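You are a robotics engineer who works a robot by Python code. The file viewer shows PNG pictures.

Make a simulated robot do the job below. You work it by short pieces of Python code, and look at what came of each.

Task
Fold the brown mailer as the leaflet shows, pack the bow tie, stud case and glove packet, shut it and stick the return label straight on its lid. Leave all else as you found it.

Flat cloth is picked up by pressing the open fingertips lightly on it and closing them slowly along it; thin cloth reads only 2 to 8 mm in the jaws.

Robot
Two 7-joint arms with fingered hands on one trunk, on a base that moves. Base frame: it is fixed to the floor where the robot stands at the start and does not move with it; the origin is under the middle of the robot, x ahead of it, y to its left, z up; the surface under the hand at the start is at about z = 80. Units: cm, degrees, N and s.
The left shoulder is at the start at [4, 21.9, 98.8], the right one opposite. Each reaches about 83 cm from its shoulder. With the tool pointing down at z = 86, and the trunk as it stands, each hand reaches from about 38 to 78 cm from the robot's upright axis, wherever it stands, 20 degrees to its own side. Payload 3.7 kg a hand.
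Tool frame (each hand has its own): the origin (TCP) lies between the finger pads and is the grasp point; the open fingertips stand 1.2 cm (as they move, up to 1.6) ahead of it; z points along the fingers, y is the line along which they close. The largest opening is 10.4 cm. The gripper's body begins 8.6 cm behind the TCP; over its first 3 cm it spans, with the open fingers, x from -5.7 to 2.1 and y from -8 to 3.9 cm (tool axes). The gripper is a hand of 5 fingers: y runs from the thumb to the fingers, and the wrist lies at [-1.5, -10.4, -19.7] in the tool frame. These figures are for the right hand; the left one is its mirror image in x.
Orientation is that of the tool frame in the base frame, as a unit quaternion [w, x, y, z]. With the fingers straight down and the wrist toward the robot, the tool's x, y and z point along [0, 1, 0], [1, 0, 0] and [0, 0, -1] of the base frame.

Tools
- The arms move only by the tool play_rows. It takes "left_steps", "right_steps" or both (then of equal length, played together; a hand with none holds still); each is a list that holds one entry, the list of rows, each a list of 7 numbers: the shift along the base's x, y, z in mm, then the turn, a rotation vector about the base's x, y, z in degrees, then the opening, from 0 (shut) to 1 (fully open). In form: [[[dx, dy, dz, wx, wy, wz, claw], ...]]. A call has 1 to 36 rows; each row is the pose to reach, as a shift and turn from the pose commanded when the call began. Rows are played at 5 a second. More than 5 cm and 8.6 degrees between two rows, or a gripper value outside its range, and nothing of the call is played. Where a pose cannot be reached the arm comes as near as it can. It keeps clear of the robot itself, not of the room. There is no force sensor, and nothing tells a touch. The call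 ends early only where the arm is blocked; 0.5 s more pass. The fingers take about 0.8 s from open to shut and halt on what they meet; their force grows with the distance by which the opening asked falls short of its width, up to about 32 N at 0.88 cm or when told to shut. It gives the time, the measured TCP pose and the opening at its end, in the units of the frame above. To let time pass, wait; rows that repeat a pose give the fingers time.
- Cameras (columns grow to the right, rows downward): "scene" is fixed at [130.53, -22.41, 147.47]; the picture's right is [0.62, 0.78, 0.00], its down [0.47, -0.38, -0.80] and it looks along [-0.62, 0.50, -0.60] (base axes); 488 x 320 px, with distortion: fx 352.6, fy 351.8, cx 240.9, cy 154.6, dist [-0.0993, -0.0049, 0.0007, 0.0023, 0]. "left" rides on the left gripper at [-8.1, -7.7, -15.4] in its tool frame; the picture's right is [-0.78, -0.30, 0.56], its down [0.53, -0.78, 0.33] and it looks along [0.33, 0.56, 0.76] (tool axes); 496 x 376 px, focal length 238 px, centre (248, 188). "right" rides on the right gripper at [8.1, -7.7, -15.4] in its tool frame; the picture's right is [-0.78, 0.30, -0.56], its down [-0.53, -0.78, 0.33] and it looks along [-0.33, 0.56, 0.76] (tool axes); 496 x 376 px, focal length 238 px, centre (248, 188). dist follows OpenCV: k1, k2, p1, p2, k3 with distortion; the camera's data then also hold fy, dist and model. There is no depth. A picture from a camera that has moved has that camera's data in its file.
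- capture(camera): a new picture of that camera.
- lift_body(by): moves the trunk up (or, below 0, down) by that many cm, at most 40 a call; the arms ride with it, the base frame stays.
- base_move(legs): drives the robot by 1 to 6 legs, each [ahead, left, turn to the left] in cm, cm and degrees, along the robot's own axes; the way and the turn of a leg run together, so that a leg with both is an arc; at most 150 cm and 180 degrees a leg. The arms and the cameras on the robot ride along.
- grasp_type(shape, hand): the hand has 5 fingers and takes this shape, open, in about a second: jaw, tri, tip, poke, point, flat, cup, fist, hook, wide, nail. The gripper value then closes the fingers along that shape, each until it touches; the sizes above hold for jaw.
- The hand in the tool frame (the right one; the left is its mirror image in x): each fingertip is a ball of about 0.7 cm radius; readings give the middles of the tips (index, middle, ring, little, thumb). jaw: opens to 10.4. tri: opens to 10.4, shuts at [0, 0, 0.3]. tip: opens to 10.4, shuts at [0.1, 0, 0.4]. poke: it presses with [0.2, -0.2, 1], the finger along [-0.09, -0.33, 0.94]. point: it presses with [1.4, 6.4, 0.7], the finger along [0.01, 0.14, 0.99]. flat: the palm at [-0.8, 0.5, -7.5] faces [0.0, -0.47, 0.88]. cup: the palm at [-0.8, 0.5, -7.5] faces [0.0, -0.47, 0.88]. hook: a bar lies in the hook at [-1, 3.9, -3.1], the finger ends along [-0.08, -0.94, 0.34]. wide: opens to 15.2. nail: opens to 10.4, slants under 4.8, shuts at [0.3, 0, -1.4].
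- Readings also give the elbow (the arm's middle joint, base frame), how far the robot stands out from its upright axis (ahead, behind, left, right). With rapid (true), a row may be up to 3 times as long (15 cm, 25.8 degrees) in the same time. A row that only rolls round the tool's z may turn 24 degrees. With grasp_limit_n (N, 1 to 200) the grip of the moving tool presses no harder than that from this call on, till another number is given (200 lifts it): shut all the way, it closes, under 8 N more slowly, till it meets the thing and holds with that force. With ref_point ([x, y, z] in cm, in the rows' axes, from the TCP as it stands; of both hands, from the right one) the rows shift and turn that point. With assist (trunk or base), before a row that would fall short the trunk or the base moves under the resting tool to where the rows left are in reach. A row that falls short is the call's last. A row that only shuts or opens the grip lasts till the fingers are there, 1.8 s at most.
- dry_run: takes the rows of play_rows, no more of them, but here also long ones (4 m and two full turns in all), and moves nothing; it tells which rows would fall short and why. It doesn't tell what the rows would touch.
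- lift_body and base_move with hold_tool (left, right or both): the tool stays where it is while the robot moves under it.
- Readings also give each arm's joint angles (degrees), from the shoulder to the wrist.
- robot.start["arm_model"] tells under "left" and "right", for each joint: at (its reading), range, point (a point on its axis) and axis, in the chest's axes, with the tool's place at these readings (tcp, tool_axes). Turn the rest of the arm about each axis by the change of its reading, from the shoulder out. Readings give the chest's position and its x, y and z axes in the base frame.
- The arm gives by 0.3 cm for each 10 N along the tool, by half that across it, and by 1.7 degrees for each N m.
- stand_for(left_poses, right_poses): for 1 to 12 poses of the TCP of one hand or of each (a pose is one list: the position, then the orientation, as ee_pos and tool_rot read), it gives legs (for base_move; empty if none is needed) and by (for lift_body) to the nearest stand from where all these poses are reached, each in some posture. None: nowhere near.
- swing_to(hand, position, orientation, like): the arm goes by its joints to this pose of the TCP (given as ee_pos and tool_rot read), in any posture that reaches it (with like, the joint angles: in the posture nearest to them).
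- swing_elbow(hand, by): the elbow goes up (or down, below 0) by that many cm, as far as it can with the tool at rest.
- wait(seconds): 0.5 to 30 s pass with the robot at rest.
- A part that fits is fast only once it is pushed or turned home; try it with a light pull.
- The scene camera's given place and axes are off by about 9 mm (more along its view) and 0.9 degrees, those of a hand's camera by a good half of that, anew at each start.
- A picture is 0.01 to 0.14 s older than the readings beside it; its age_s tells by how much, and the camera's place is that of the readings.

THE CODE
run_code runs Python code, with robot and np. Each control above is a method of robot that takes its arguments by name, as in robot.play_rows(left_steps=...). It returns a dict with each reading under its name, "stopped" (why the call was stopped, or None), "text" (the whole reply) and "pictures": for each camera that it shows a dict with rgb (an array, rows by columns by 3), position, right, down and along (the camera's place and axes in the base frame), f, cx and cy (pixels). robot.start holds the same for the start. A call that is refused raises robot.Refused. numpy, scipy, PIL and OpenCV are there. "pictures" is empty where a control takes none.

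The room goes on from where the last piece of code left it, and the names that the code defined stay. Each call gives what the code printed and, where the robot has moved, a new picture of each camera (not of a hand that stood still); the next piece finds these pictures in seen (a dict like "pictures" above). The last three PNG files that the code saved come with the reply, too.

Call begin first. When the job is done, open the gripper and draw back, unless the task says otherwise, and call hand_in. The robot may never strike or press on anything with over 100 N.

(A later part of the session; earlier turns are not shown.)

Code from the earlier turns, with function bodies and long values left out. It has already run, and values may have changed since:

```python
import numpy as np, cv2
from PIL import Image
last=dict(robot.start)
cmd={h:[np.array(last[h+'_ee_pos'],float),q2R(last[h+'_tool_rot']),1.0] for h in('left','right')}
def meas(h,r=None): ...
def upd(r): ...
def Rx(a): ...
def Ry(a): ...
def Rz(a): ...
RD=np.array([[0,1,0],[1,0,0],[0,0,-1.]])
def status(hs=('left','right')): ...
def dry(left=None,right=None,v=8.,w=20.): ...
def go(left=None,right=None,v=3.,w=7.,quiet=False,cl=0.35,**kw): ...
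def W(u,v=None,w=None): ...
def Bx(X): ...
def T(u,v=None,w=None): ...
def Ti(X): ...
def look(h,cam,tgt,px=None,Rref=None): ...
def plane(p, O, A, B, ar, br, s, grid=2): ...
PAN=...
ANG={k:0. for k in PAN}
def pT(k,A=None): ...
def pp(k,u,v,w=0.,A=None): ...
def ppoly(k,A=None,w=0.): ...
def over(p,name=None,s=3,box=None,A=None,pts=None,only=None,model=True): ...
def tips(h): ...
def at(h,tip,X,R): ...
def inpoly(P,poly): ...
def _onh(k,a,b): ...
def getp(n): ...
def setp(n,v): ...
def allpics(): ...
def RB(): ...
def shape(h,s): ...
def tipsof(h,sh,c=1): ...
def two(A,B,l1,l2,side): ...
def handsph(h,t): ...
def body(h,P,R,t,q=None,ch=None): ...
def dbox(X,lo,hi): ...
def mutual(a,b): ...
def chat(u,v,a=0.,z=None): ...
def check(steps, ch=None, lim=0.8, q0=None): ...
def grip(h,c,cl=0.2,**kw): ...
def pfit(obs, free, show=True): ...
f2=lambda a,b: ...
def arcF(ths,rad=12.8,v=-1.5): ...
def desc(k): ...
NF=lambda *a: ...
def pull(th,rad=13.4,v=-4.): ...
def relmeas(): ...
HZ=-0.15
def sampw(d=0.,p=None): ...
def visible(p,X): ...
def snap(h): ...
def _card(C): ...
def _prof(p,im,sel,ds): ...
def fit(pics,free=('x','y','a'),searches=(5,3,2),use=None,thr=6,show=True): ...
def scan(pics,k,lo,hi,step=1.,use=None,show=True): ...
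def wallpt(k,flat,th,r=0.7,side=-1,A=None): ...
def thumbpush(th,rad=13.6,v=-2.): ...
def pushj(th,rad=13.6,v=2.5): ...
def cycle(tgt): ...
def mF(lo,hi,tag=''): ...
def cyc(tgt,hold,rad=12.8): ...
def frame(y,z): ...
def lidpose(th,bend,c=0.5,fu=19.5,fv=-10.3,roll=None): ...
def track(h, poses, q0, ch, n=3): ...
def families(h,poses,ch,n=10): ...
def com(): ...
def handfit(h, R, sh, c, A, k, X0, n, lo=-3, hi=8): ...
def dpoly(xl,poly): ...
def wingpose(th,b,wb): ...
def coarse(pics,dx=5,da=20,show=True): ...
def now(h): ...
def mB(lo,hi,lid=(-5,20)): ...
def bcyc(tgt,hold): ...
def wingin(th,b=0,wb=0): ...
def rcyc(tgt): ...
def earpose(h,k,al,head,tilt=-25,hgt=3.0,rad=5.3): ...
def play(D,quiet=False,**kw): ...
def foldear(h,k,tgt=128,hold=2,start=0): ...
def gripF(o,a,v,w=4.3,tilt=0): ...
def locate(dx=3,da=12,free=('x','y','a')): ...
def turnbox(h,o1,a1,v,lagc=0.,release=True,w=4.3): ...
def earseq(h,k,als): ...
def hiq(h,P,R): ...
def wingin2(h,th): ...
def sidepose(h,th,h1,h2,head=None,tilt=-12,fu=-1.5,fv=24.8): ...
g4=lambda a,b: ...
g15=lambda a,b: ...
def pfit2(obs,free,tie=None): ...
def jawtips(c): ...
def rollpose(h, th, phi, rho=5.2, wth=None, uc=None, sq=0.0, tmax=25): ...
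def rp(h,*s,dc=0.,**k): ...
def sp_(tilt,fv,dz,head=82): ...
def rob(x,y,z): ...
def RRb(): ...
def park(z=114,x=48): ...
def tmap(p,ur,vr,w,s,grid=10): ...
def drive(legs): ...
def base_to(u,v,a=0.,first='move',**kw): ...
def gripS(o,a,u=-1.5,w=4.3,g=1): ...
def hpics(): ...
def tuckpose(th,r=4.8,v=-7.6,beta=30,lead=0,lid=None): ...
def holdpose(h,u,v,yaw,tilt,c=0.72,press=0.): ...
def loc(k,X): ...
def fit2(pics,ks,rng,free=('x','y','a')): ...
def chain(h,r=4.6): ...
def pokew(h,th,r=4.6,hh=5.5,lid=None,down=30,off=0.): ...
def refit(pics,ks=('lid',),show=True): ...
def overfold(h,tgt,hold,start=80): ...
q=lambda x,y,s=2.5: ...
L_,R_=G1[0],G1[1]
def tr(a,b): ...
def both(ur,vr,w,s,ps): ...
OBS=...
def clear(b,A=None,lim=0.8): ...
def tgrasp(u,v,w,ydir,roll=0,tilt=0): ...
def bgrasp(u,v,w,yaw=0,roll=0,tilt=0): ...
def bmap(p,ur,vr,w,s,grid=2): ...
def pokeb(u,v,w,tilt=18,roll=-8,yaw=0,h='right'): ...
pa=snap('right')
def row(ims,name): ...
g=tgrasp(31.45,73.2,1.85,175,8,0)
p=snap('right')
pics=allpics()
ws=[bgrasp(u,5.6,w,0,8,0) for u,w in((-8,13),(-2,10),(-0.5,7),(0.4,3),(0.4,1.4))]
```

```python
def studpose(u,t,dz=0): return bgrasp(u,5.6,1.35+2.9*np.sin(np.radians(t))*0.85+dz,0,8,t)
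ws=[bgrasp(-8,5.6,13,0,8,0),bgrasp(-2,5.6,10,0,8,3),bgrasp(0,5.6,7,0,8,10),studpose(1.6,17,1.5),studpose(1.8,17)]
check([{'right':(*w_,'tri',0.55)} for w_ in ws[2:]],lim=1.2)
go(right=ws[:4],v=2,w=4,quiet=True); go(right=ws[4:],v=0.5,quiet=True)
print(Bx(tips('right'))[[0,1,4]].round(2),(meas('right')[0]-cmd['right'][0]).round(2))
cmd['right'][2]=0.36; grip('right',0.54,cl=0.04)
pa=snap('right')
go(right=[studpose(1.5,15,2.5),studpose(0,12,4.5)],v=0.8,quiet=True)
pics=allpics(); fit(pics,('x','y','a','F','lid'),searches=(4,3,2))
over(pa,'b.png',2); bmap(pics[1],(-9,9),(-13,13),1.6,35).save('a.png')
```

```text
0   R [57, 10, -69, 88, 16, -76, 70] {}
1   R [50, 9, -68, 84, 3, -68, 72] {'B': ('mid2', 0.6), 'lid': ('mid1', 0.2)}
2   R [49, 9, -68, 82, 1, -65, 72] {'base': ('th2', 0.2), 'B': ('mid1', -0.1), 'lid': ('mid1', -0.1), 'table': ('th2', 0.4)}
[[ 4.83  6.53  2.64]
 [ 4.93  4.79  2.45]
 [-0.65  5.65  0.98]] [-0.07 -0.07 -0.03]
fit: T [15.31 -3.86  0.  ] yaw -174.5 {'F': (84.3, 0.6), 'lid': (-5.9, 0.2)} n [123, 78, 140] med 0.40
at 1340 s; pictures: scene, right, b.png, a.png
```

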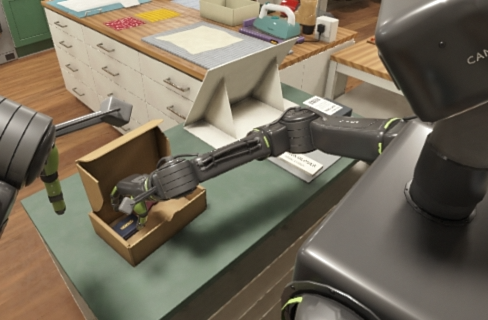

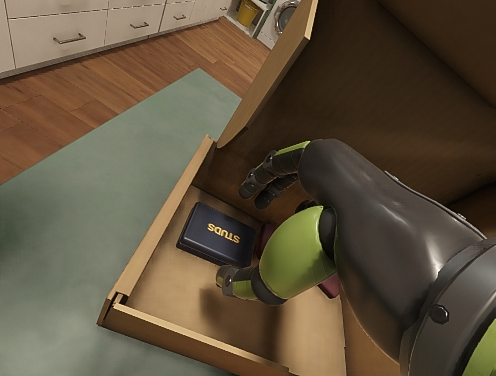

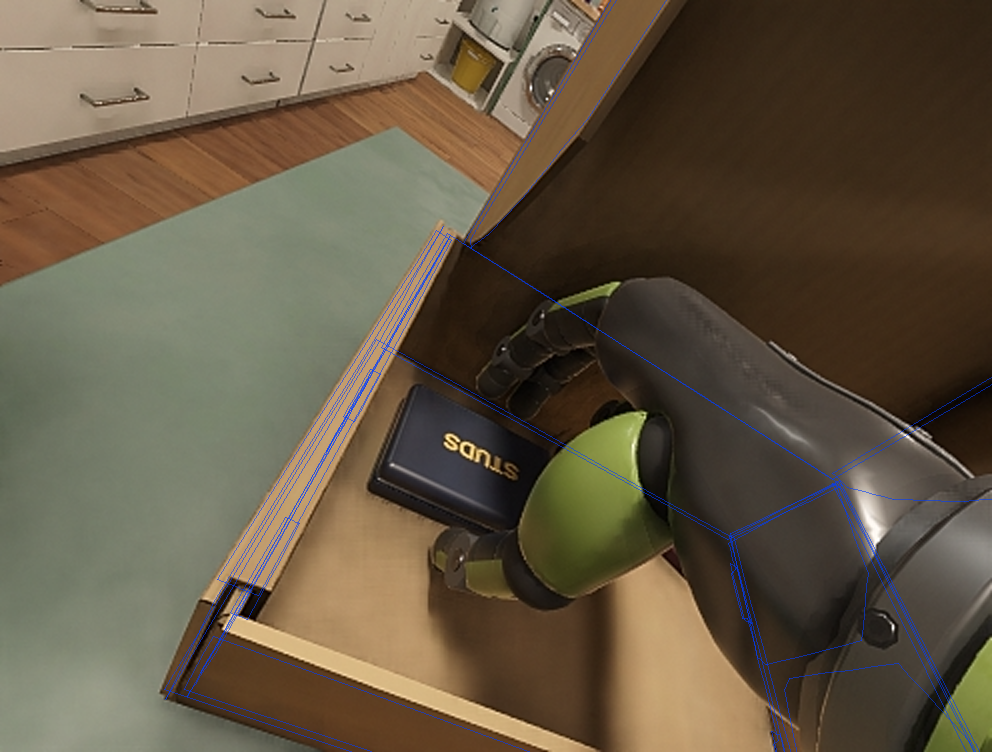

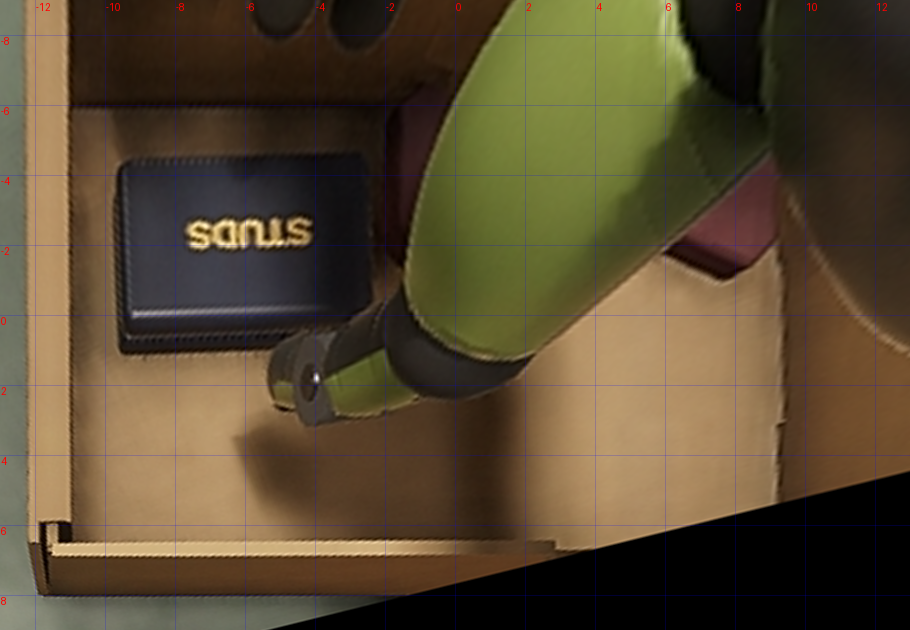

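```python
go(right=[bgrasp(-1.8,5.4,6.8,0,6,8)],v=1,quiet=True)
grip('right',0.42,cl=0.15); shape('right','tip'); shape('right','poke')
print(((tips('right')-meas('right')[0])@meas('right')[1]).round(2))
pics=allpics(); fit(pics,('x','y','a','F','lid'),searches=(4,3,2))
seq=[(-1.1,4,2),(-1.05,0.9,-2),(0.2,0.9,5),(1.6,0.9,13)]
check([{'right':(*pokeb(u,5.9,w,t,6),'poke',1)} for u,w,t in seq],lim=1.0)
go(right=[pokeb(u,5.9,w,t,6) for u,w,t in seq],v=0.6,w=3,quiet=True)
go(right=[pokeb(u,v,w,t,6) for u,v,w,t in ((0.9,5.9,1.5,10),(0,5.5,5,10),(-1.5,4,9,10),(-6,0,13,5))],v=1.5,w=4,quiet=True)
pics=allpics(); fit(pics,('x','y','a','F','lid'),searches=(4,3,2))
bmap(pics[1],(-9,9),(-13,13),1.2,35).save('a.png')
```

```text
[[ 0.23  0.11  0.26]
 [-0.92 -0.26 -4.73]
 [-2.51 -0.68 -5.53]
 [-3.72 -0.88 -6.11]
 [ 0.64 -0.33 -4.04]]
fit: T [15.45 -4.17  0.  ] yaw -174.5 {'F': (87.3, 1.5), 'lid': (-8.2, 0.6)} n [71, 21, 63] med 0.48
0   R [59, 9, -71, 83, 24, -77, 69] {}
1   R [58, 8, -72, 77, 27, -74, 68] {'base': ('idx2', 0.3), 'F': ('th1', 0.1), 'table': ('idx2', 0.4)}
2   R [55, 8, -71, 79, 17, -71, 69] {'base': ('idx2', 0.3), 'F': ('th1', 0.2), 'table': ('idx2', 0.4)}
3   R [52, 8, -70, 80, 6, -68, 71] {'base': ('idx2', 0.3), 'F': ('th1', 0.7), 'table': ('idx2', 0.4)}
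fit: T [14.52 -4.85  0.  ] yaw -179.3 {'F': (84.7, 0.4), 'lid': (-7.1, 0.1)} n [121, 116, 160] med 0.38
at 1354 s; pictures: scene, right, a.png
```

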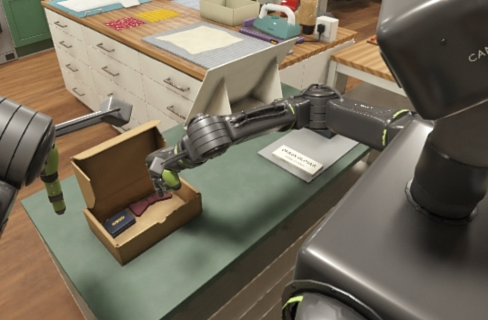

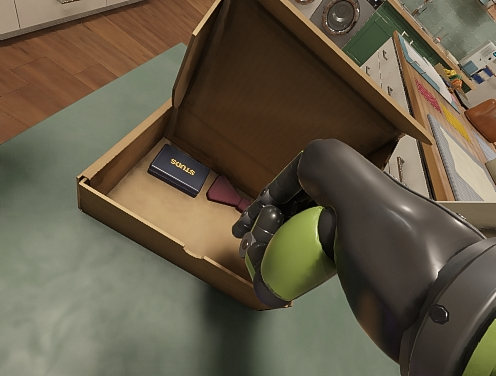

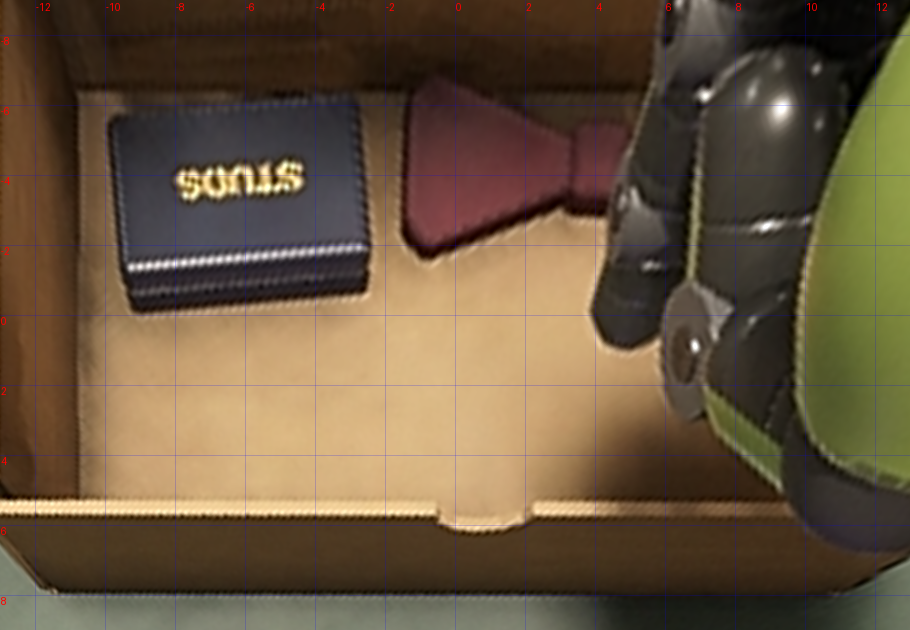

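```python
for u in (-2.0,-2.5):
  for t in (0,-6):
    check([{'right':(*bgrasp(u,-3.2,1.2,0,-6,t),'tri',0.62)}],lim=1.5)
go(right=[(rob(42,-12,80.4+24),RRb()@Ry(-3)@RD)],v=2.5,quiet=True)
base_to(76,42,180)
shape('right','tri'); grip('right',0.72,cl=0.15)
OBS.pop('gloves')
g=tgrasp(25.6,40.93,1.6,271.9,-6,0)
check([{'right':(g[0]+[0,0,z],g[1],'tri',0.72),'left':(*cmd['left'][:2],'jaw',1)} for z in (16,6,0)],lim=2)
print(dry(right=[(g[0]+[0,0,16],g[1]),g]))
```

```text
0   R [60, 14, -75, 83, 23, -84, 68] {'base': ('idx2', 0.1), 'F': ('th1', -0.0), 'table': ('idx2', 0.3)}
0   R [62, 13, -75, 78, 31, -84, 65] {'base': ('idx2', -0.3), 'F': ('th1', 0.7), 'table': ('idx2', -0.1)}
0   R [59, 14, -75, 84, 23, -85, 68] {'base': ('idx2', 0.1), 'F': ('th1', -0.5), 'table': ('idx2', 0.3)}
0   R [62, 13, -75, 80, 31, -84, 65] {'base': ('idx2', -0.3), 'F': ('th1', 0.2), 'table': ('idx2', -0.1)}
base [75.6 42.   0. ] -180.0 None {} [53.3, 34.4, 55.1, 48.4]
0   L [81, 60, -45, 126, 68, -85, 44] {} R [72, 21, -60, 86, 86, -77, -35] {} M('idx2', 'palm', 16.5)
1   L [81, 60, -45, 126, 68, -85, 44] {} R [63, 22, -65, 84, 82, -68, -42] {} M('idx2', 'palm', 23.5)
2   L [81, 60, -45, 126, 68, -85, 44] {} R [58, 21, -67, 79, 80, -63, -47] {'table': ('idx2', 0.7)} M('idx2', 'fore', 27.5)
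every row is in reach
right fingertips at the last pose, as now bent (base frame): [[76.3, 38.5, 81.6], [74.7, 38.1, 81.7], [72.8, 43.1, 87.9], [71.7, 43.0, 88.6], [74.0, 47.2, 81.7]]
at 1364 s; pictures: scene, right, left
```

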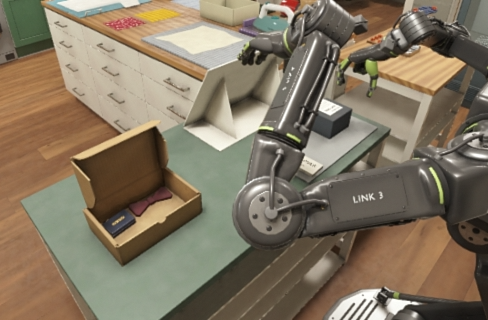

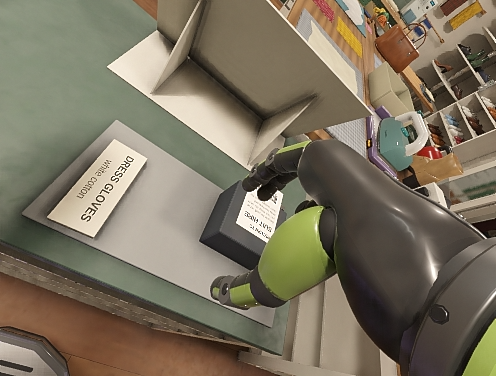

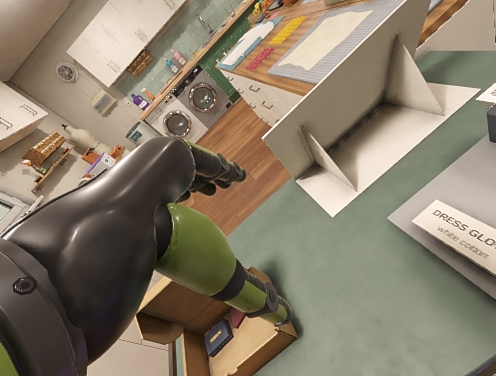

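```python
g=tgrasp(25.9,40.93,1.65,271.9,-3,0)
go(right=[(g[0]+[0,0,18],g[1]),(g[0]+[0,0,9],g[1])],quiet=True); pa=snap('right')
go(right=[(g[0]+[0,0,3],g[1])],v=1.5,quiet=True); upd(robot.wait(seconds=1.5))
p=snap('right'); print(Ti(tips('right')).round(2))
row([tmap(x,(16,37),(34,48),1.35,30,grid=2) for x in (L_,pa,p)],'b.png')
```

```text
[[26.87 36.55  4.3 ]
 [25.13 36.41  4.37]
 [23.68 41.6  10.41]
 [22.63 41.65 11.05]
 [25.84 45.59  4.41]]
at 1370 s; pictures: scene, right, b.png
```

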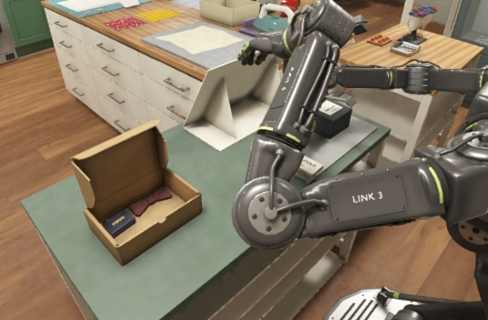

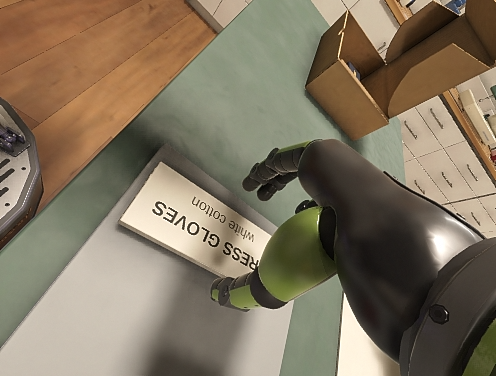

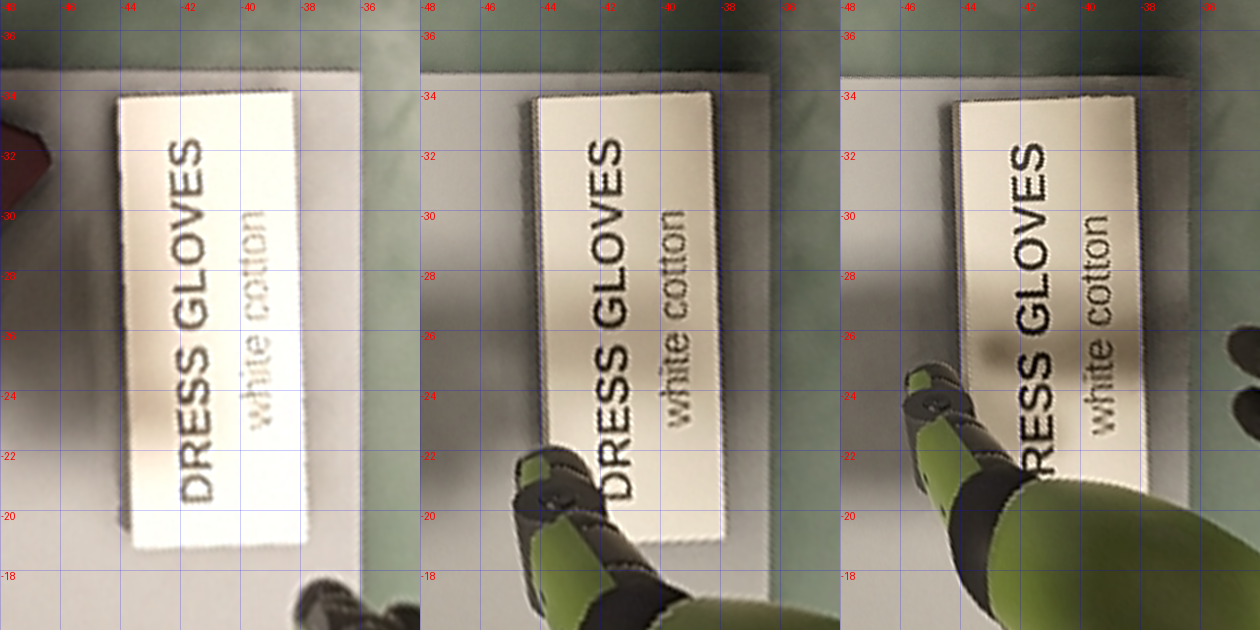

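```python
grip('right',0.67,cl=0.1)
g=tgrasp(25.9,40.95,1.45,271.9,-2,0)
go(right=[g],v=0.7,quiet=True); print(Ti(tips('right'))[[0,1,4]].round(2),(meas('right')[0]-cmd['right'][0]).round(2))
grip('right',0,cl=0.05,grasp_limit_n=8); print('gap',last['right_finger_gap'],Ti(tips('right'))[[0,1,4]].round(2))
go(right=[(g[0]+[0,0,3],g[1])],v=0.7,quiet=True); print('gap',last['right_finger_gap'])
p=snap('right'); over(p,'a.png',3,(60,80,400,340),model=False)
```

```text
[[26.83 36.75  1.19]
 [25.12 36.78  1.26]
 [25.79 45.2   1.34]] [0.01 0.01 0.14]
gap 5.31 [[26.89 37.55  1.23]
 [25.18 37.55  1.36]
 [25.79 44.37  1.37]]
gap 5.31
at 1377 s; pictures: scene, right, a.png
```

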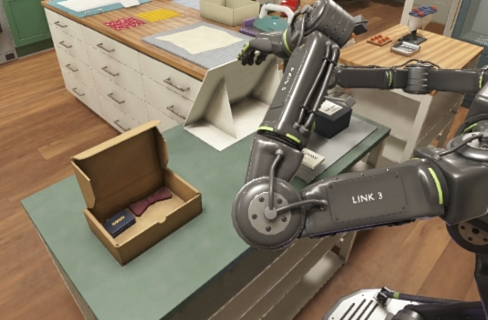

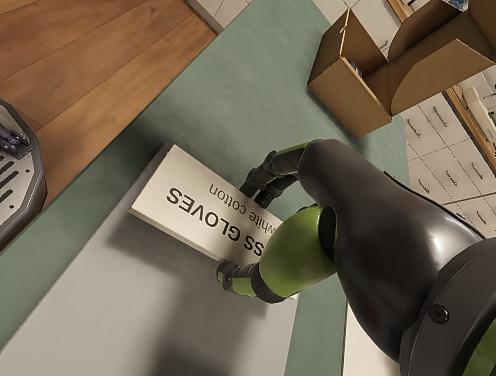

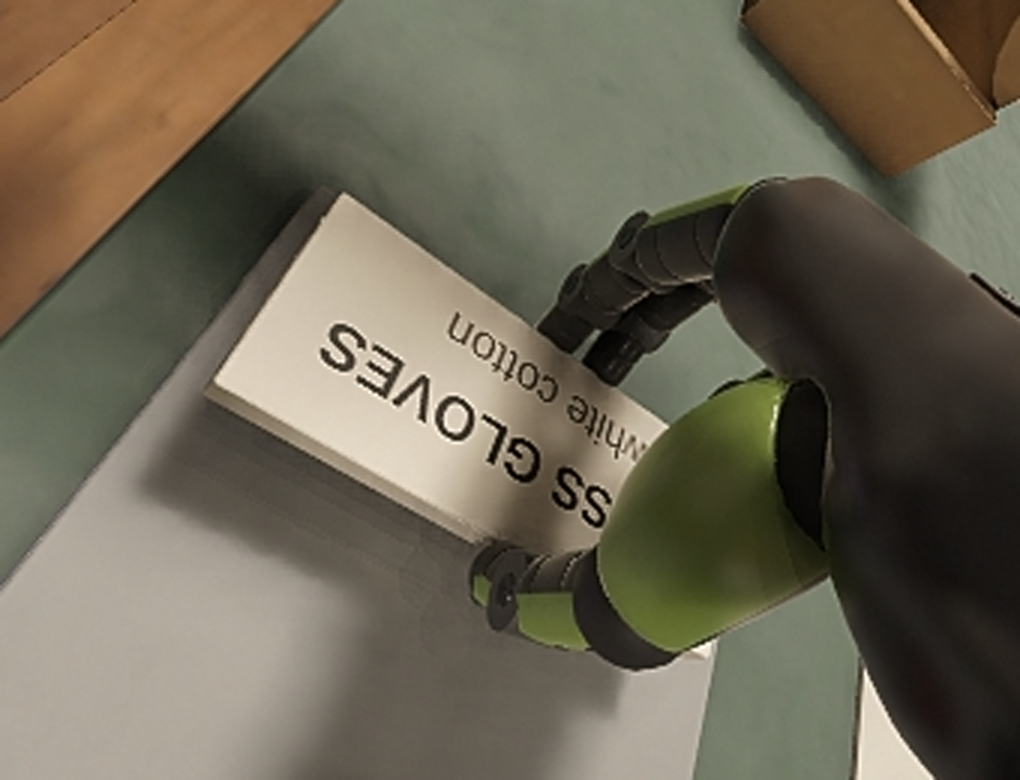

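```python
go(right=[(g[0]+[0,0,16],g[1])],v=1.5,quiet=True)
go(right=[(rob(43,-8,80.4+18),RRb()@Rx(-2)@RD)],v=1.5,w=4,quiet=True); print('gap',last['right_finger_gap'])
base_to(72,-3.5,181); print('gap',last['right_finger_gap'])
pics=allpics(); fit(pics,('x','y','a','F','lid'),searches=(4,3,2))
ws=[bgrasp(u,-2.0,w,0,-2,t) for u,w,t in((-8,13,0),(-3,10.5,0),(-2,8,0),(-1.9,3.4,-2))]
check([{'right':(*w_,'tri',0.58),'left':(*cmd['left'][:2],'jaw',1)} for w_ in ws],lim=1.2)
go(right=ws,v=1.5,w=4,quiet=True); print('gap',last['right_finger_gap'])
pics=allpics(); over(pics[1],'b.png',2); row([bmap(pics[1],(-9,9),(-13,13),w,25) for w in (3.3,1.2)],'a.png')
```

```text
gap 5.31
base [72.5 -3.5  0. ] -178.4 None {} [53.3, 34.2, 55.2, 44.5]
gap 5.31
fit: T [14.39 -4.97  0.  ] yaw -179.9 {'F': (83.9, 0.6), 'lid': (-5.6, 0.3)} n [158, 130, 168] med 0.50
0   L [81, 60, -45, 127, 68, -85, 45] {} R [68, 19, -71, 105, 35, -100, 73] {} M('th2', 'cam', 12.1)
1   L [81, 60, -45, 127, 68, -85, 45] {} R [68, 17, -71, 93, 33, -91, 67] {} M('idx2', 'cam', 12.8)
2   L [81, 60, -45, 127, 68, -85, 45] {} R [65, 16, -72, 89, 31, -87, 66] {} M('idx2', 'cam', 14.4)
3   L [81, 60, -45, 127, 68, -85, 45] {} R [61, 15, -73, 84, 29, -82, 65] {'F': ('th2', 1.1)} M('idx2', 'cam', 17.6)
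gap 5.3
at 1392 s; pictures: scene, right, left, b.png, a.png
```

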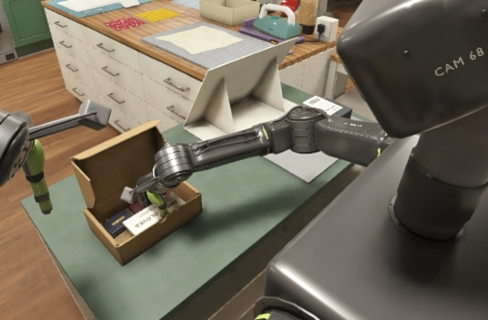

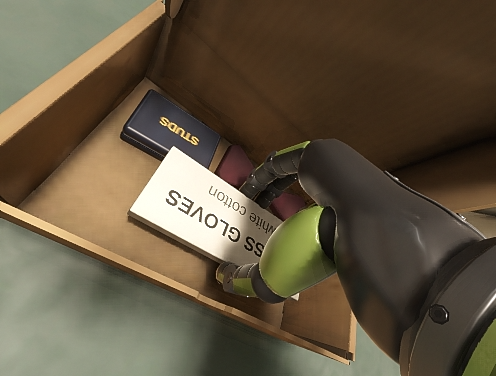

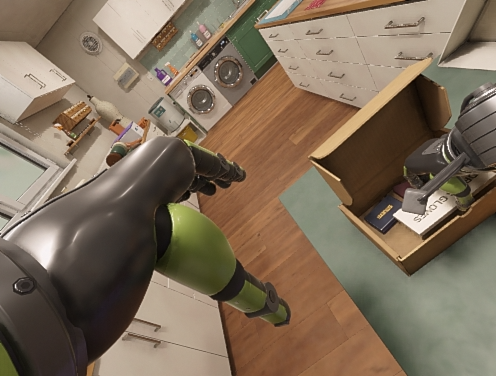

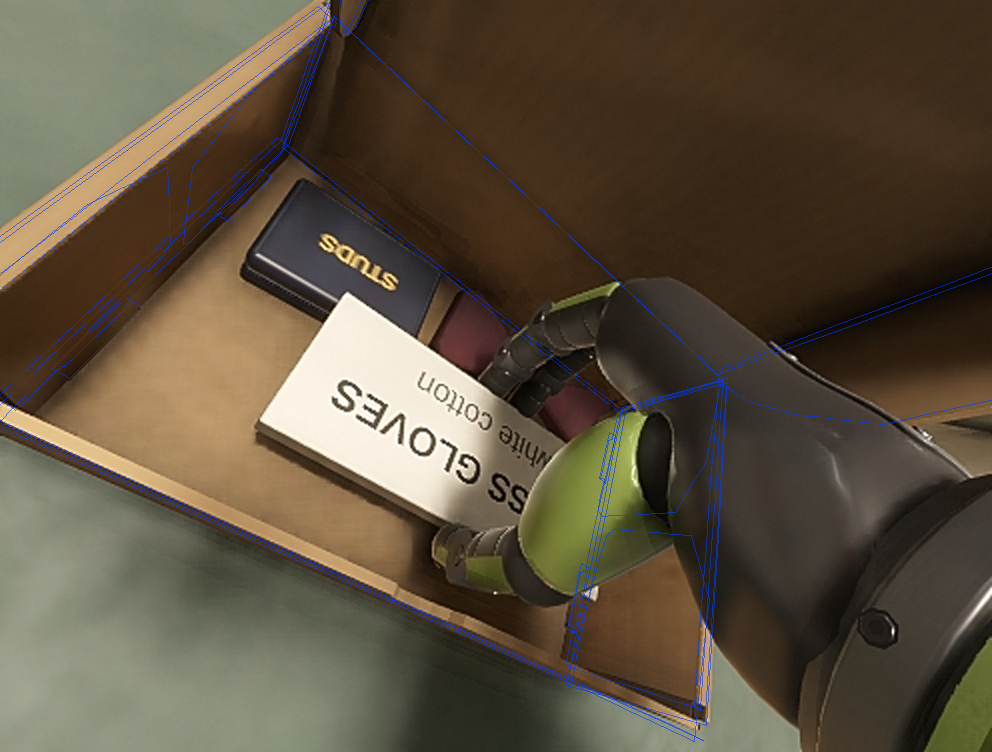

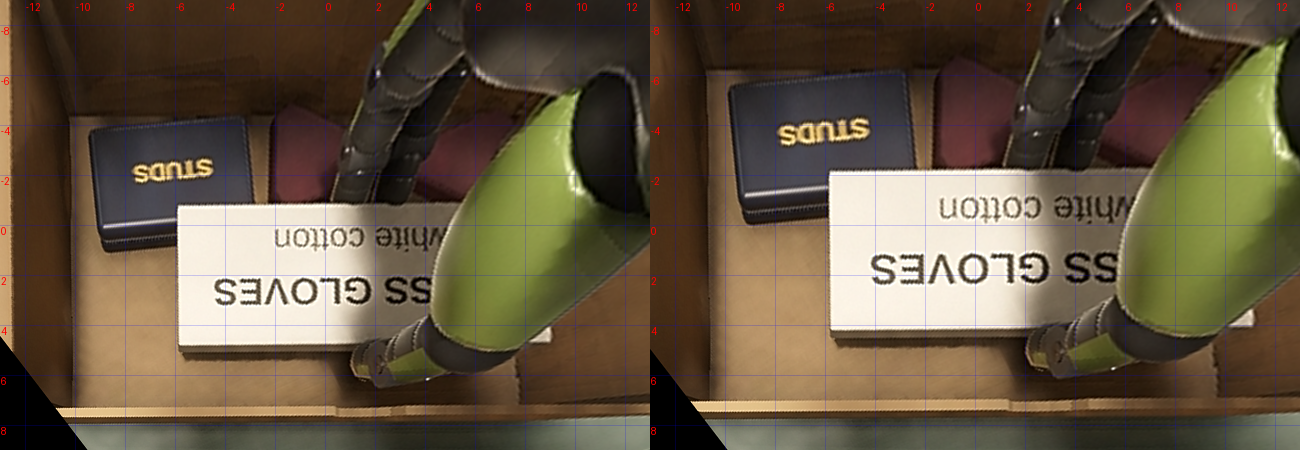

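```python
go(right=[bgrasp(-2.15,-1.9,2.6,0,-2,-2),bgrasp(-2.15,-1.9,1.15,0,-2,-1)],v=0.5,quiet=True)
print(Bx(tips('right'))[[0,1,4]].round(2),(meas('right')[0]-cmd['right'][0]).round(2))
cmd['right'][2]=0.44; grip('right',0.62,cl=0.04)
go(right=[bgrasp(-1.9,-1.9,3.5,0,-2,-1),bgrasp(-1.6,-1.9,8,0,-2,0),bgrasp(-3,-1.9,10.5,0,-2,0),bgrasp(-7,-3,13,0,-2,0)],v=1,quiet=True)
pics=allpics(); fit(pics,('x','y','a','F','lid'),searches=(4,3,2))
bmap(pics[1],(-9,9),(-13,13),1.0,35).save('a.png')
```

```text
[[ 1.29 -1.08  0.64]
 [ 1.24 -2.72  0.81]
 [-5.61 -1.84  0.89]] [ 0.11 -0.04 -0.04]
fit: T [14.27 -4.87  0.  ] yaw -179.6 {'F': (83.1, 0.4), 'lid': (-4.9, 0.1)} n [124, 122, 168] med 0.37
at 1398 s; pictures: scene, right, a.png
```

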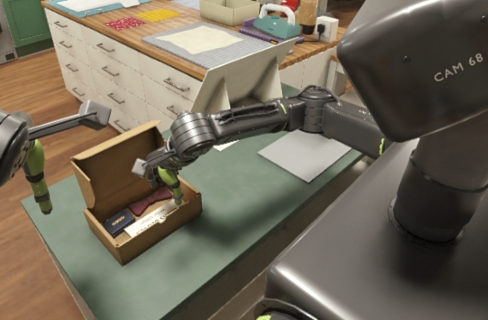

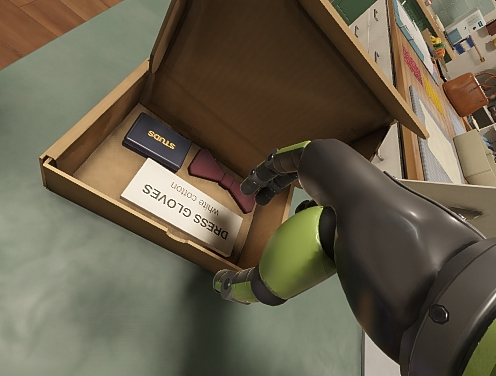

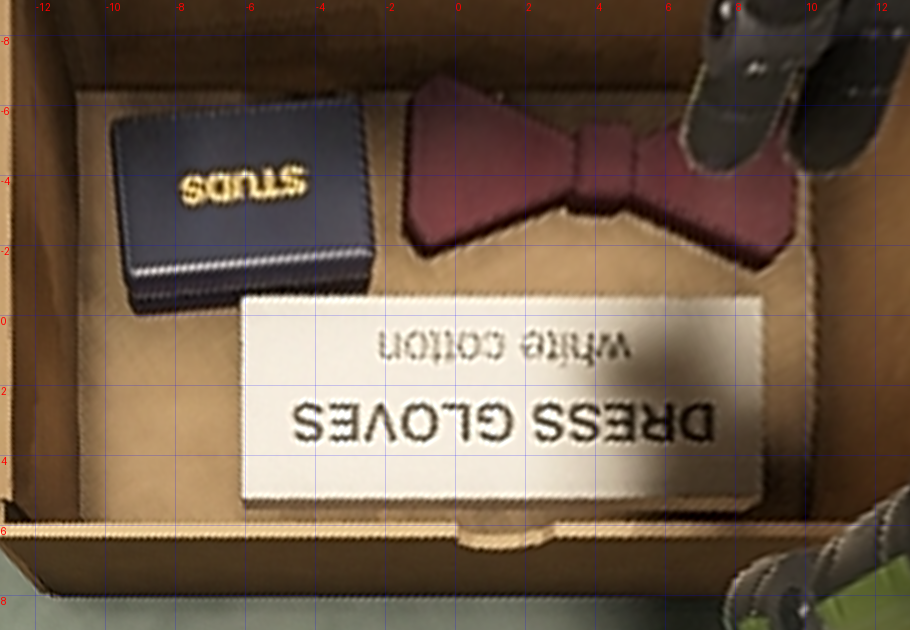

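```python
go(right=[bgrasp(-12,-6,20,0,0,0)],v=2,quiet=True)
shape('right','jaw'); grip('right',1.0)
print(PAN['spL'],PAN['F'][3]); print(Bx(ppoly('spL')).round(2))
ANG.update(B=91,lid=-5,wL=96,wR=99,tuck=69)
def spinehold(press=0.,u=0.3,roll=27,c=0.7,v=11.6,yaw=0):
    R=RB()@Rz(yaw)@Rx(-roll)@RD; t=np.array([[0,0.7+5.2*c,0.4],[0,-0.8-5.2*c,0.3]]).mean(0)
    return at('left',t,W(np.array([u,v,7.25+0.7-press])),R),R
def closepose(phi,tilt,c,s=3.2,v=1.0,th=None,off=0):
    A=dict(ANG); A['lid']=phi-(ANG['B']-90)
    if th is not None: A['tuck']=th
    R=RB()@Ry(-tilt)@RD; t=tipsof('right','jaw',c)[1]
    return at('right',t,pp('lid',29.25-s,v,-0.3-0.68-off,A),R),R,c,A
def thumbon(phi,tilt,c,s=3.2):
    P,R,_,A=closepose(phi,tilt,c,s); X=P+R@tipsof('right','jaw',c)[4]
    Rk,t=pT('lid',A); Y=(Bx(X)-t)@Rk; du,dw=Y[0]-29.25,Y[2]-HZ; d=np.hypot(du,dw)
    return round(np.degrees(np.arctan2(dw,du)+np.arcsin(0.85/d)),1),round(np.sqrt(d*d-.85**2),2),Bx(X).round(1)
HS=spinehold()
for phi,tilt,c in((55,25,0.5),(55,25,0.42),(55,30,0.45),(60,33,0.42),(66,38,0.42),(74,45,0.42)): print(phi,tilt,c,thumbon(phi,tilt,c))
st=[]
for phi,tilt,c,th in((-4,-12,1,69),(15,-5,1,69),(35,8,1,69),(52,22,0.85,69),(55,27,0.43,100),(72,43,0.43,100),(80,35,0.8,97),(90,20,0.8,90)):
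    P,R,c,A=closepose(phi,tilt,c,th=th); st.append({'left':(*HS,'tip',0.7),'right':(P,R,'jaw',c),'A':{'lid':round(A['lid']),'tuck':th}})
check(st,lim=0.8)
```

```text
('SL', (0, 18.85), (0, 1), [(-7.25, 18.85), (-7.25, 19.55), (7.25, 19.55), (7.25, 18.85)]) [(-7.5, -11.45), (-14.6, -11.45), (-14.6, -1.05), (-13.9, -0.85), (-13.5, 0), (-13.9, 0.85), (-14.6, 1.05), (-14.6, 11.45), (-7.5, 11.45)]
[[-7.25 11.85  6.7 ]
 [-7.25 11.15  6.7 ]
 [ 7.25 11.15  6.7 ]
 [ 7.25 11.85  6.7 ]]
55 25 0.5 (np.float64(99.5), np.float64(4.51), array([-7.3,  2. , 11.7]))
55 25 0.42 (np.float64(107.8), np.float64(3.77), array([-6.5,  2. , 12. ]))
55 30 0.45 (np.float64(109.2), np.float64(4.33), array([-6.6,  2. , 11.4]))
60 33 0.42 (np.float64(110.6), np.float64(3.95), array([-6.8,  2. , 10.5]))
66 38 0.42 (np.float64(109.7), np.float64(3.89), array([-7.1,  2. ,  9.1]))
74 45 0.42 (np.float64(108.8), np.float64(3.83), array([-7.4,  2. ,  7.1]))
0 {'lid': -5, 'tuck': 69}  L [53, 38, -55, 91, 53, -55, 52] {'eFL': ('th2', 0.5), 'SL': ('th2', 0.6), 'spL': ('idx2', 0.4), 'IL': ('idx2', 0.6), 'wL': ('idx2', 0.3)} R [86, 1, -69, 55, 55, -88, 50] {'lid': ('lit2', -0.2), 'tuck': ('lit2', -0.2)} M('cam', 'cam', 7.2)
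1 {'lid': 14, 'tuck': 69}  L [53, 38, -55, 91, 53, -55, 52] {'eFL': ('th2', 0.5), 'SL': ('th2', 0.6), 'spL': ('idx2', 0.4), 'IL': ('idx2', 0.6), 'wL': ('idx2', 0.1)} R [81, 8, -70, 78, 47, -92, 62] {'lid': ('mid2', 0.0), 'tuck': ('lit2', 0.5)} M('cam', 'cam', 3.9)
2 {'lid': 34, 'tuck': 69}  L [53, 38, -55, 91, 53, -55, 52] {'lid': ('idx2', 0.5), 'eFL': ('th2', 0.5), 'SL': ('th2', 0.6), 'spL': ('idx2', 0.4), 'IL': ('idx2', 0.6), 'wL': ('idx2', 0.0)} R [70, 13, -71, 98, 28, -96, 72] {'lid': ('mid2', 0.0)} M('cam', 'cam', 2.8)
3 {'lid': 51, 'tuck': 69}  L [53, 38, -55, 91, 53, -55, 52] {'lid': ('idx2', 0.2), 'eFL': ('th2', 0.5), 'SL': ('th2', 0.6), 'spL': ('idx2', 0.4), 'IL': ('idx2', 0.6), 'wL': ('idx2', -0.1)} R [58, 14, -73, 108, 2, -95, 74] {'lid': ('mid2', 0.0), 'tuck': ('th2', 0.5)} M('cam', 'palm', 5.5)
4 {'lid': 54, 'tuck': 100}  L [53, 38, -55, 91, 53, -55, 52] {'lid': ('idx2', 0.2), 'eFL': ('th2', 0.5), 'SL': ('th2', 0.6), 'spL': ('idx2', 0.4), 'IL': ('idx2', 0.6), 'wL': ('idx2', -0.1)} R [56, 14, -73, 106, -4, -91, 74] {'lid': ('mid2', 0.0), 'tuck': ('th2', -0.6)} M('cam', 'palm', 5.5)
5 {'lid': 71, 'tuck': 100}  L [53, 38, -55, 91, 53, -55, 52] {'lid': ('idx2', -0.0), 'eFL': ('th2', 0.5), 'SL': ('th2', 0.6), 'spL': ('idx2', 0.4), 'IL': ('idx2', 0.6), 'wL': ('idx2', -0.1)} R [44, 15, -79, 105, -33, -85, 81] {'F': ('th2', 0.3), 'lid': ('mid2', 0.0), 'tuck': ('th2', -0.5)} M('th2', 'idx2', 8.3)
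6 {'lid': 79, 'tuck': 97}  L [53, 38, -55, 91, 53, -55, 52] {'lid': ('idx2', 0.2), 'eFL': ('th2', 0.5), 'SL': ('th2', 0.6), 'spL': ('idx2', 0.4), 'IL': ('idx2', 0.6), 'wL': ('idx2', 0.2)} R [43, 15, -78, 107, -26, -88, 79] {'lid': ('mid2', 0.0)} M('th2', 'idx2', 7.8)
7 {'lid': 89, 'tuck': 90}  L [53, 38, -55, 91, 53, -55, 52] {'lid': ('idx2', 0.5), 'eFL': ('th2', 0.5), 'SL': ('th2', 0.6), 'spL': ('idx2', 0.4), 'IL': ('idx2', 0.6), 'wL': ('idx2', 0.6)} R [49, 14, -75, 107, -5, -92, 76] {'lid': ('mid2', 0.0)} M('th2', 'idx2', 7.6)
at 1402 s; pictures: scene, right
```

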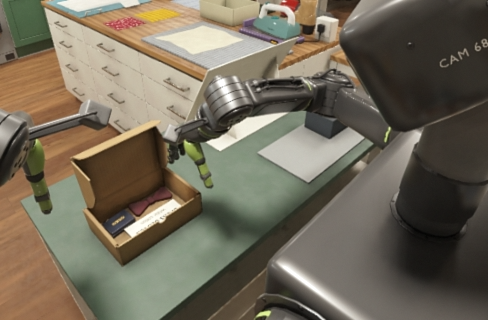

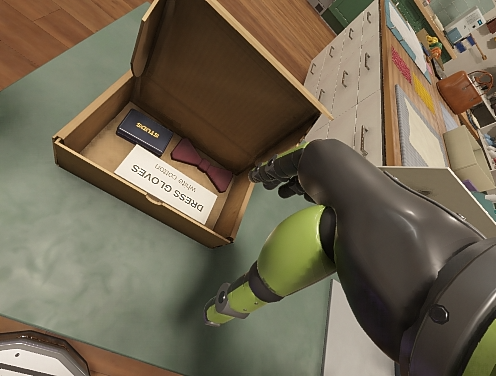

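```python
def spinehold(press=0.,u=0.0,roll=40,c=0.7,v=11.7,yaw=0):
    R=RB()@Rz(yaw)@Rx(-roll)@RD; t=np.array([[0,0.7+5.2*c,0.4],[0,-0.8-5.2*c,0.3]]).mean(0)
    return at('left',t,W(np.array([u,v,7.0+0.7-press])),R),R
HS=spinehold()
st=[]
for phi,tilt,c,th in((-4,-14,1,69),(15,-5,1,69),(35,8,1,69),(52,22,0.9,69),(72,40,0.5,100),(90,20,0.8,90)):
    P,R,c,A=closepose(phi,tilt,c,th=th,v=0.5,s=2.6 if phi<20 else 3.2); st.append({'left':(*HS,'tip',0.7),'right':(P,R,'jaw',c),'A':{'lid':round(A['lid']),'tuck':th}})
check(st,lim=0.5)
go(left=[(HS[0]+RB()@[0,8,12],HS[1],0.7)],quiet=True); shape('left','tip'); grip('left',0.7,cl=0.15)
print(((tips('left')-meas('left')[0])@meas('left')[1]).round(2))
go(left=[(HS[0]+RB()@[0,1.0,1.2],HS[1])],v=1.5,quiet=True)
pics=allpics(); fit(pics,('x','y','a','F','lid','wL','wR','tuck'),searches=(3,2))
over(pics[0],'a.png',2,pts=tips('left')[[0,4]]); print(Bx(tips('left'))[[0,4]].round(2))
```

```text
0 {'lid': -5, 'tuck': 69}  L [47, 40, -51, 89, 65, -44, 46] {'eFL': ('th2', 0.3), 'SL': ('th2', 0.3), 'spL': ('th2', 0.2), 'IL': ('idx2', 0.4)} R [87, 1, -69, 52, 57, -89, 48] {'lid': ('mid2', 0.0), 'tuck': ('lit2', 0.2)} M('cam', 'cam', 10.2)
1 {'lid': 14, 'tuck': 69}  L [47, 40, -51, 89, 65, -44, 46] {'eFL': ('th2', 0.3), 'SL': ('th2', 0.3), 'spL': ('th2', 0.2), 'IL': ('idx2', 0.4), 'wL': ('idx2', 0.3)} R [81, 9, -70, 79, 48, -93, 62] {'lid': ('mid2', 0.0)} M('cam', 'cam', 6.6)
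2 {'lid': 34, 'tuck': 69}  L [47, 40, -51, 89, 65, -44, 46] {'eFL': ('th2', 0.3), 'SL': ('th2', 0.3), 'spL': ('th2', 0.2), 'IL': ('idx2', 0.4), 'wL': ('idx2', 0.2)} R [70, 13, -70, 99, 28, -96, 72] {'lid': ('mid2', 0.0)} M('cam', 'cam', 4.7)
3 {'lid': 51, 'tuck': 69}  L [47, 40, -51, 89, 65, -44, 46] {'eFL': ('th2', 0.3), 'SL': ('th2', 0.3), 'spL': ('th2', 0.2), 'IL': ('idx2', 0.4), 'wL': ('idx2', 0.1)} R [57, 14, -73, 109, 2, -95, 74] {'lid': ('mid2', 0.0)} M('cam', 'cam', 7.4)
4 {'lid': 71, 'tuck': 100}  L [47, 40, -51, 89, 65, -44, 46] {'lid': ('idx2', 0.1), 'eFL': ('th2', 0.3), 'SL': ('th2', 0.3), 'spL': ('th2', 0.2), 'IL': ('idx2', 0.4), 'wL': ('idx2', -0.0)} R [44, 15, -77, 106, -29, -86, 79] {'F': ('th2', -0.3), 'lid': ('mid2', 0.0), 'tuck': ('th2', 0.3)} M('th2', 'idx2', 9.0)
5 {'lid': 89, 'tuck': 90}  L [47, 40, -51, 89, 65, -44, 46] {'lid': ('idx2', 0.5), 'eFL': ('th2', 0.3), 'SL': ('th2', 0.3), 'spL': ('th2', 0.2), 'IL': ('idx2', 0.4), 'wL': ('idx2', 0.5)} R [48, 15, -75, 108, -5, -92, 76] {'lid': ('mid2', 0.0)} M('th2', 'idx2', 8.2)
[[ 0.01  4.3   0.34]
 [ 0.82 -0.35 -4.64]
 [ 2.56 -0.75 -5.49]
 [ 3.67 -0.86 -6.19]
 [-0.   -4.5   0.31]]
fit: T [14.37 -4.96  0.  ] yaw -179.6 {'F': (84.0, 0.5), 'lid': (-3.8, 0.6), 'wL': (96.3, 0.5), 'wR': (99.6, 1.3), 'tuck': (66.4, 1.1)} n [71, 161, 182] med 0.43
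[[ 4.3  12.26  8.86]
 [-4.5  12.27  8.9 ]]
at 1410 s; pictures: scene, left, a.png
```

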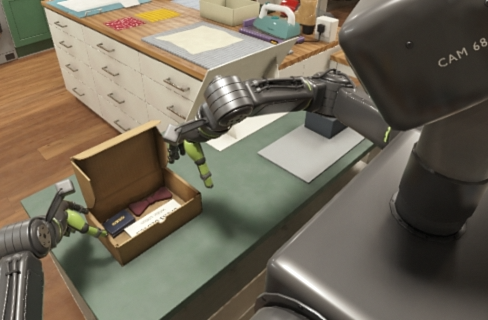

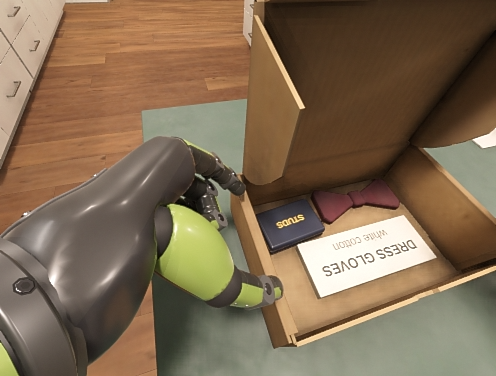

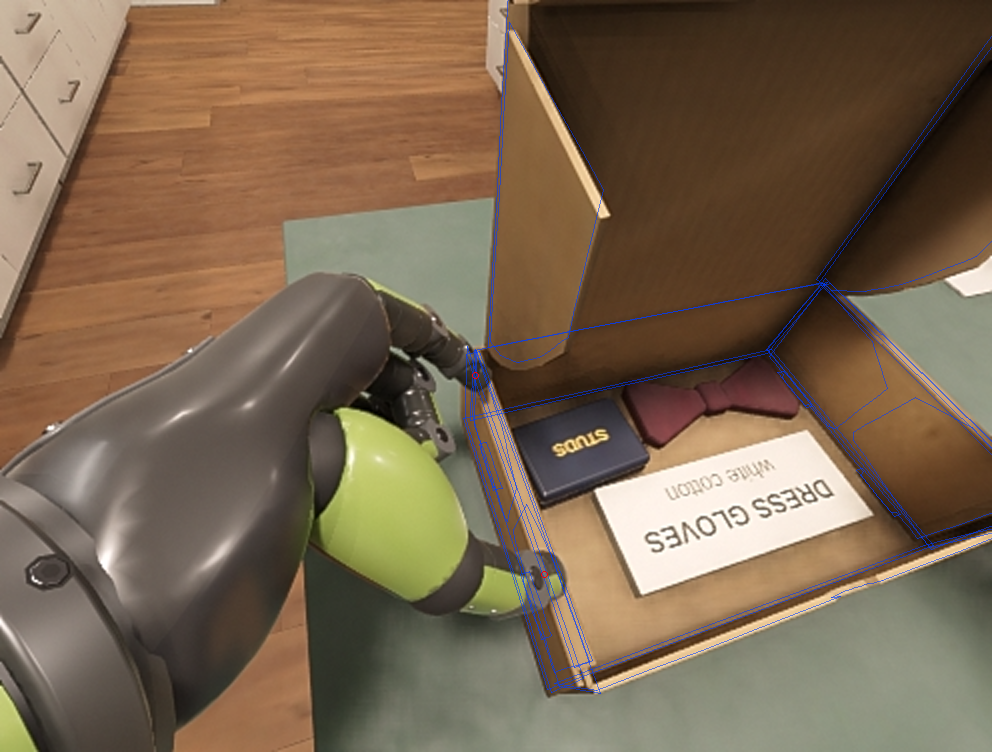

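```python
status(); print(Bx(cmd['left'][0]).round(2),Bx(meas('left')[0]).round(2))
HS=spinehold(0,v=11.75)
go(left=[(HS[0]+[0,0,0.5],HS[1])],v=0.5,quiet=True); print(Bx(tips('left'))[[0,4]].round(2))
go(left=[(HS[0]+[0,0,-0.4],HS[1])],v=0.3,quiet=True); print(Bx(tips('left'))[[0,4]].round(2)); status()
pics=allpics(); fit(pics,('x','y','a','F','lid'),searches=(3,2))
over(pics[0],'a.png',4,(180,130,380,370),pts=tips('left')[[0,4]]); over(pics[1],'b.png',3,(20,20,260,260),pts=tips('left')[[0,4]])
```

```text
left pos [ 71.77 -16.64  89.53] err [ 0.11  0.38 -0.04] rot err 0.1 gap 7.36 J [41.6, 36.6, -39.4, 89.8, 62.0, -51.8, 41.6] elb [111.47, -38.22, 98.64]
right pos [ 80.93   3.68 100.37] err [ 0.04  0.25 -0.03] rot err 0.3 gap 10.27 J [79.0, 29.2, -71.2, 119.0, 49.8, -102.5, 79.3] elb [89.57, 34.76, 112.2]
[ 0.16 12.83  9.17] [-0.   12.47  9.13]
[[ 4.21 11.53  8.08]
 [-4.59 11.56  8.13]]
[[ 4.21 11.65  7.78]
 [-4.57 11.62  7.94]]
left pos [ 71.78 -16.11  88.42] err [0.13 0.05 0.45] rot err 0.3 gap 7.35 J [41.4, 36.2, -41.1, 89.1, 61.5, -49.7, 42.0] elb [111.6, -38.2, 98.12]
right pos [ 80.97   3.7  100.39] err [ 0.08  0.27 -0.01] rot err 0.3 gap 10.27 J [79.0, 29.2, -71.2, 118.8, 49.8, -102.4, 79.2] elb [89.57, 34.76, 112.2]
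fit: T [14.49 -4.95  0.  ] yaw -179.5 {'F': (84.9, 0.4), 'lid': (-4.0, 0.4)} n [71, 157, 180] med 0.44
at 1413 s; pictures: scene, left, a.png, b.png
```

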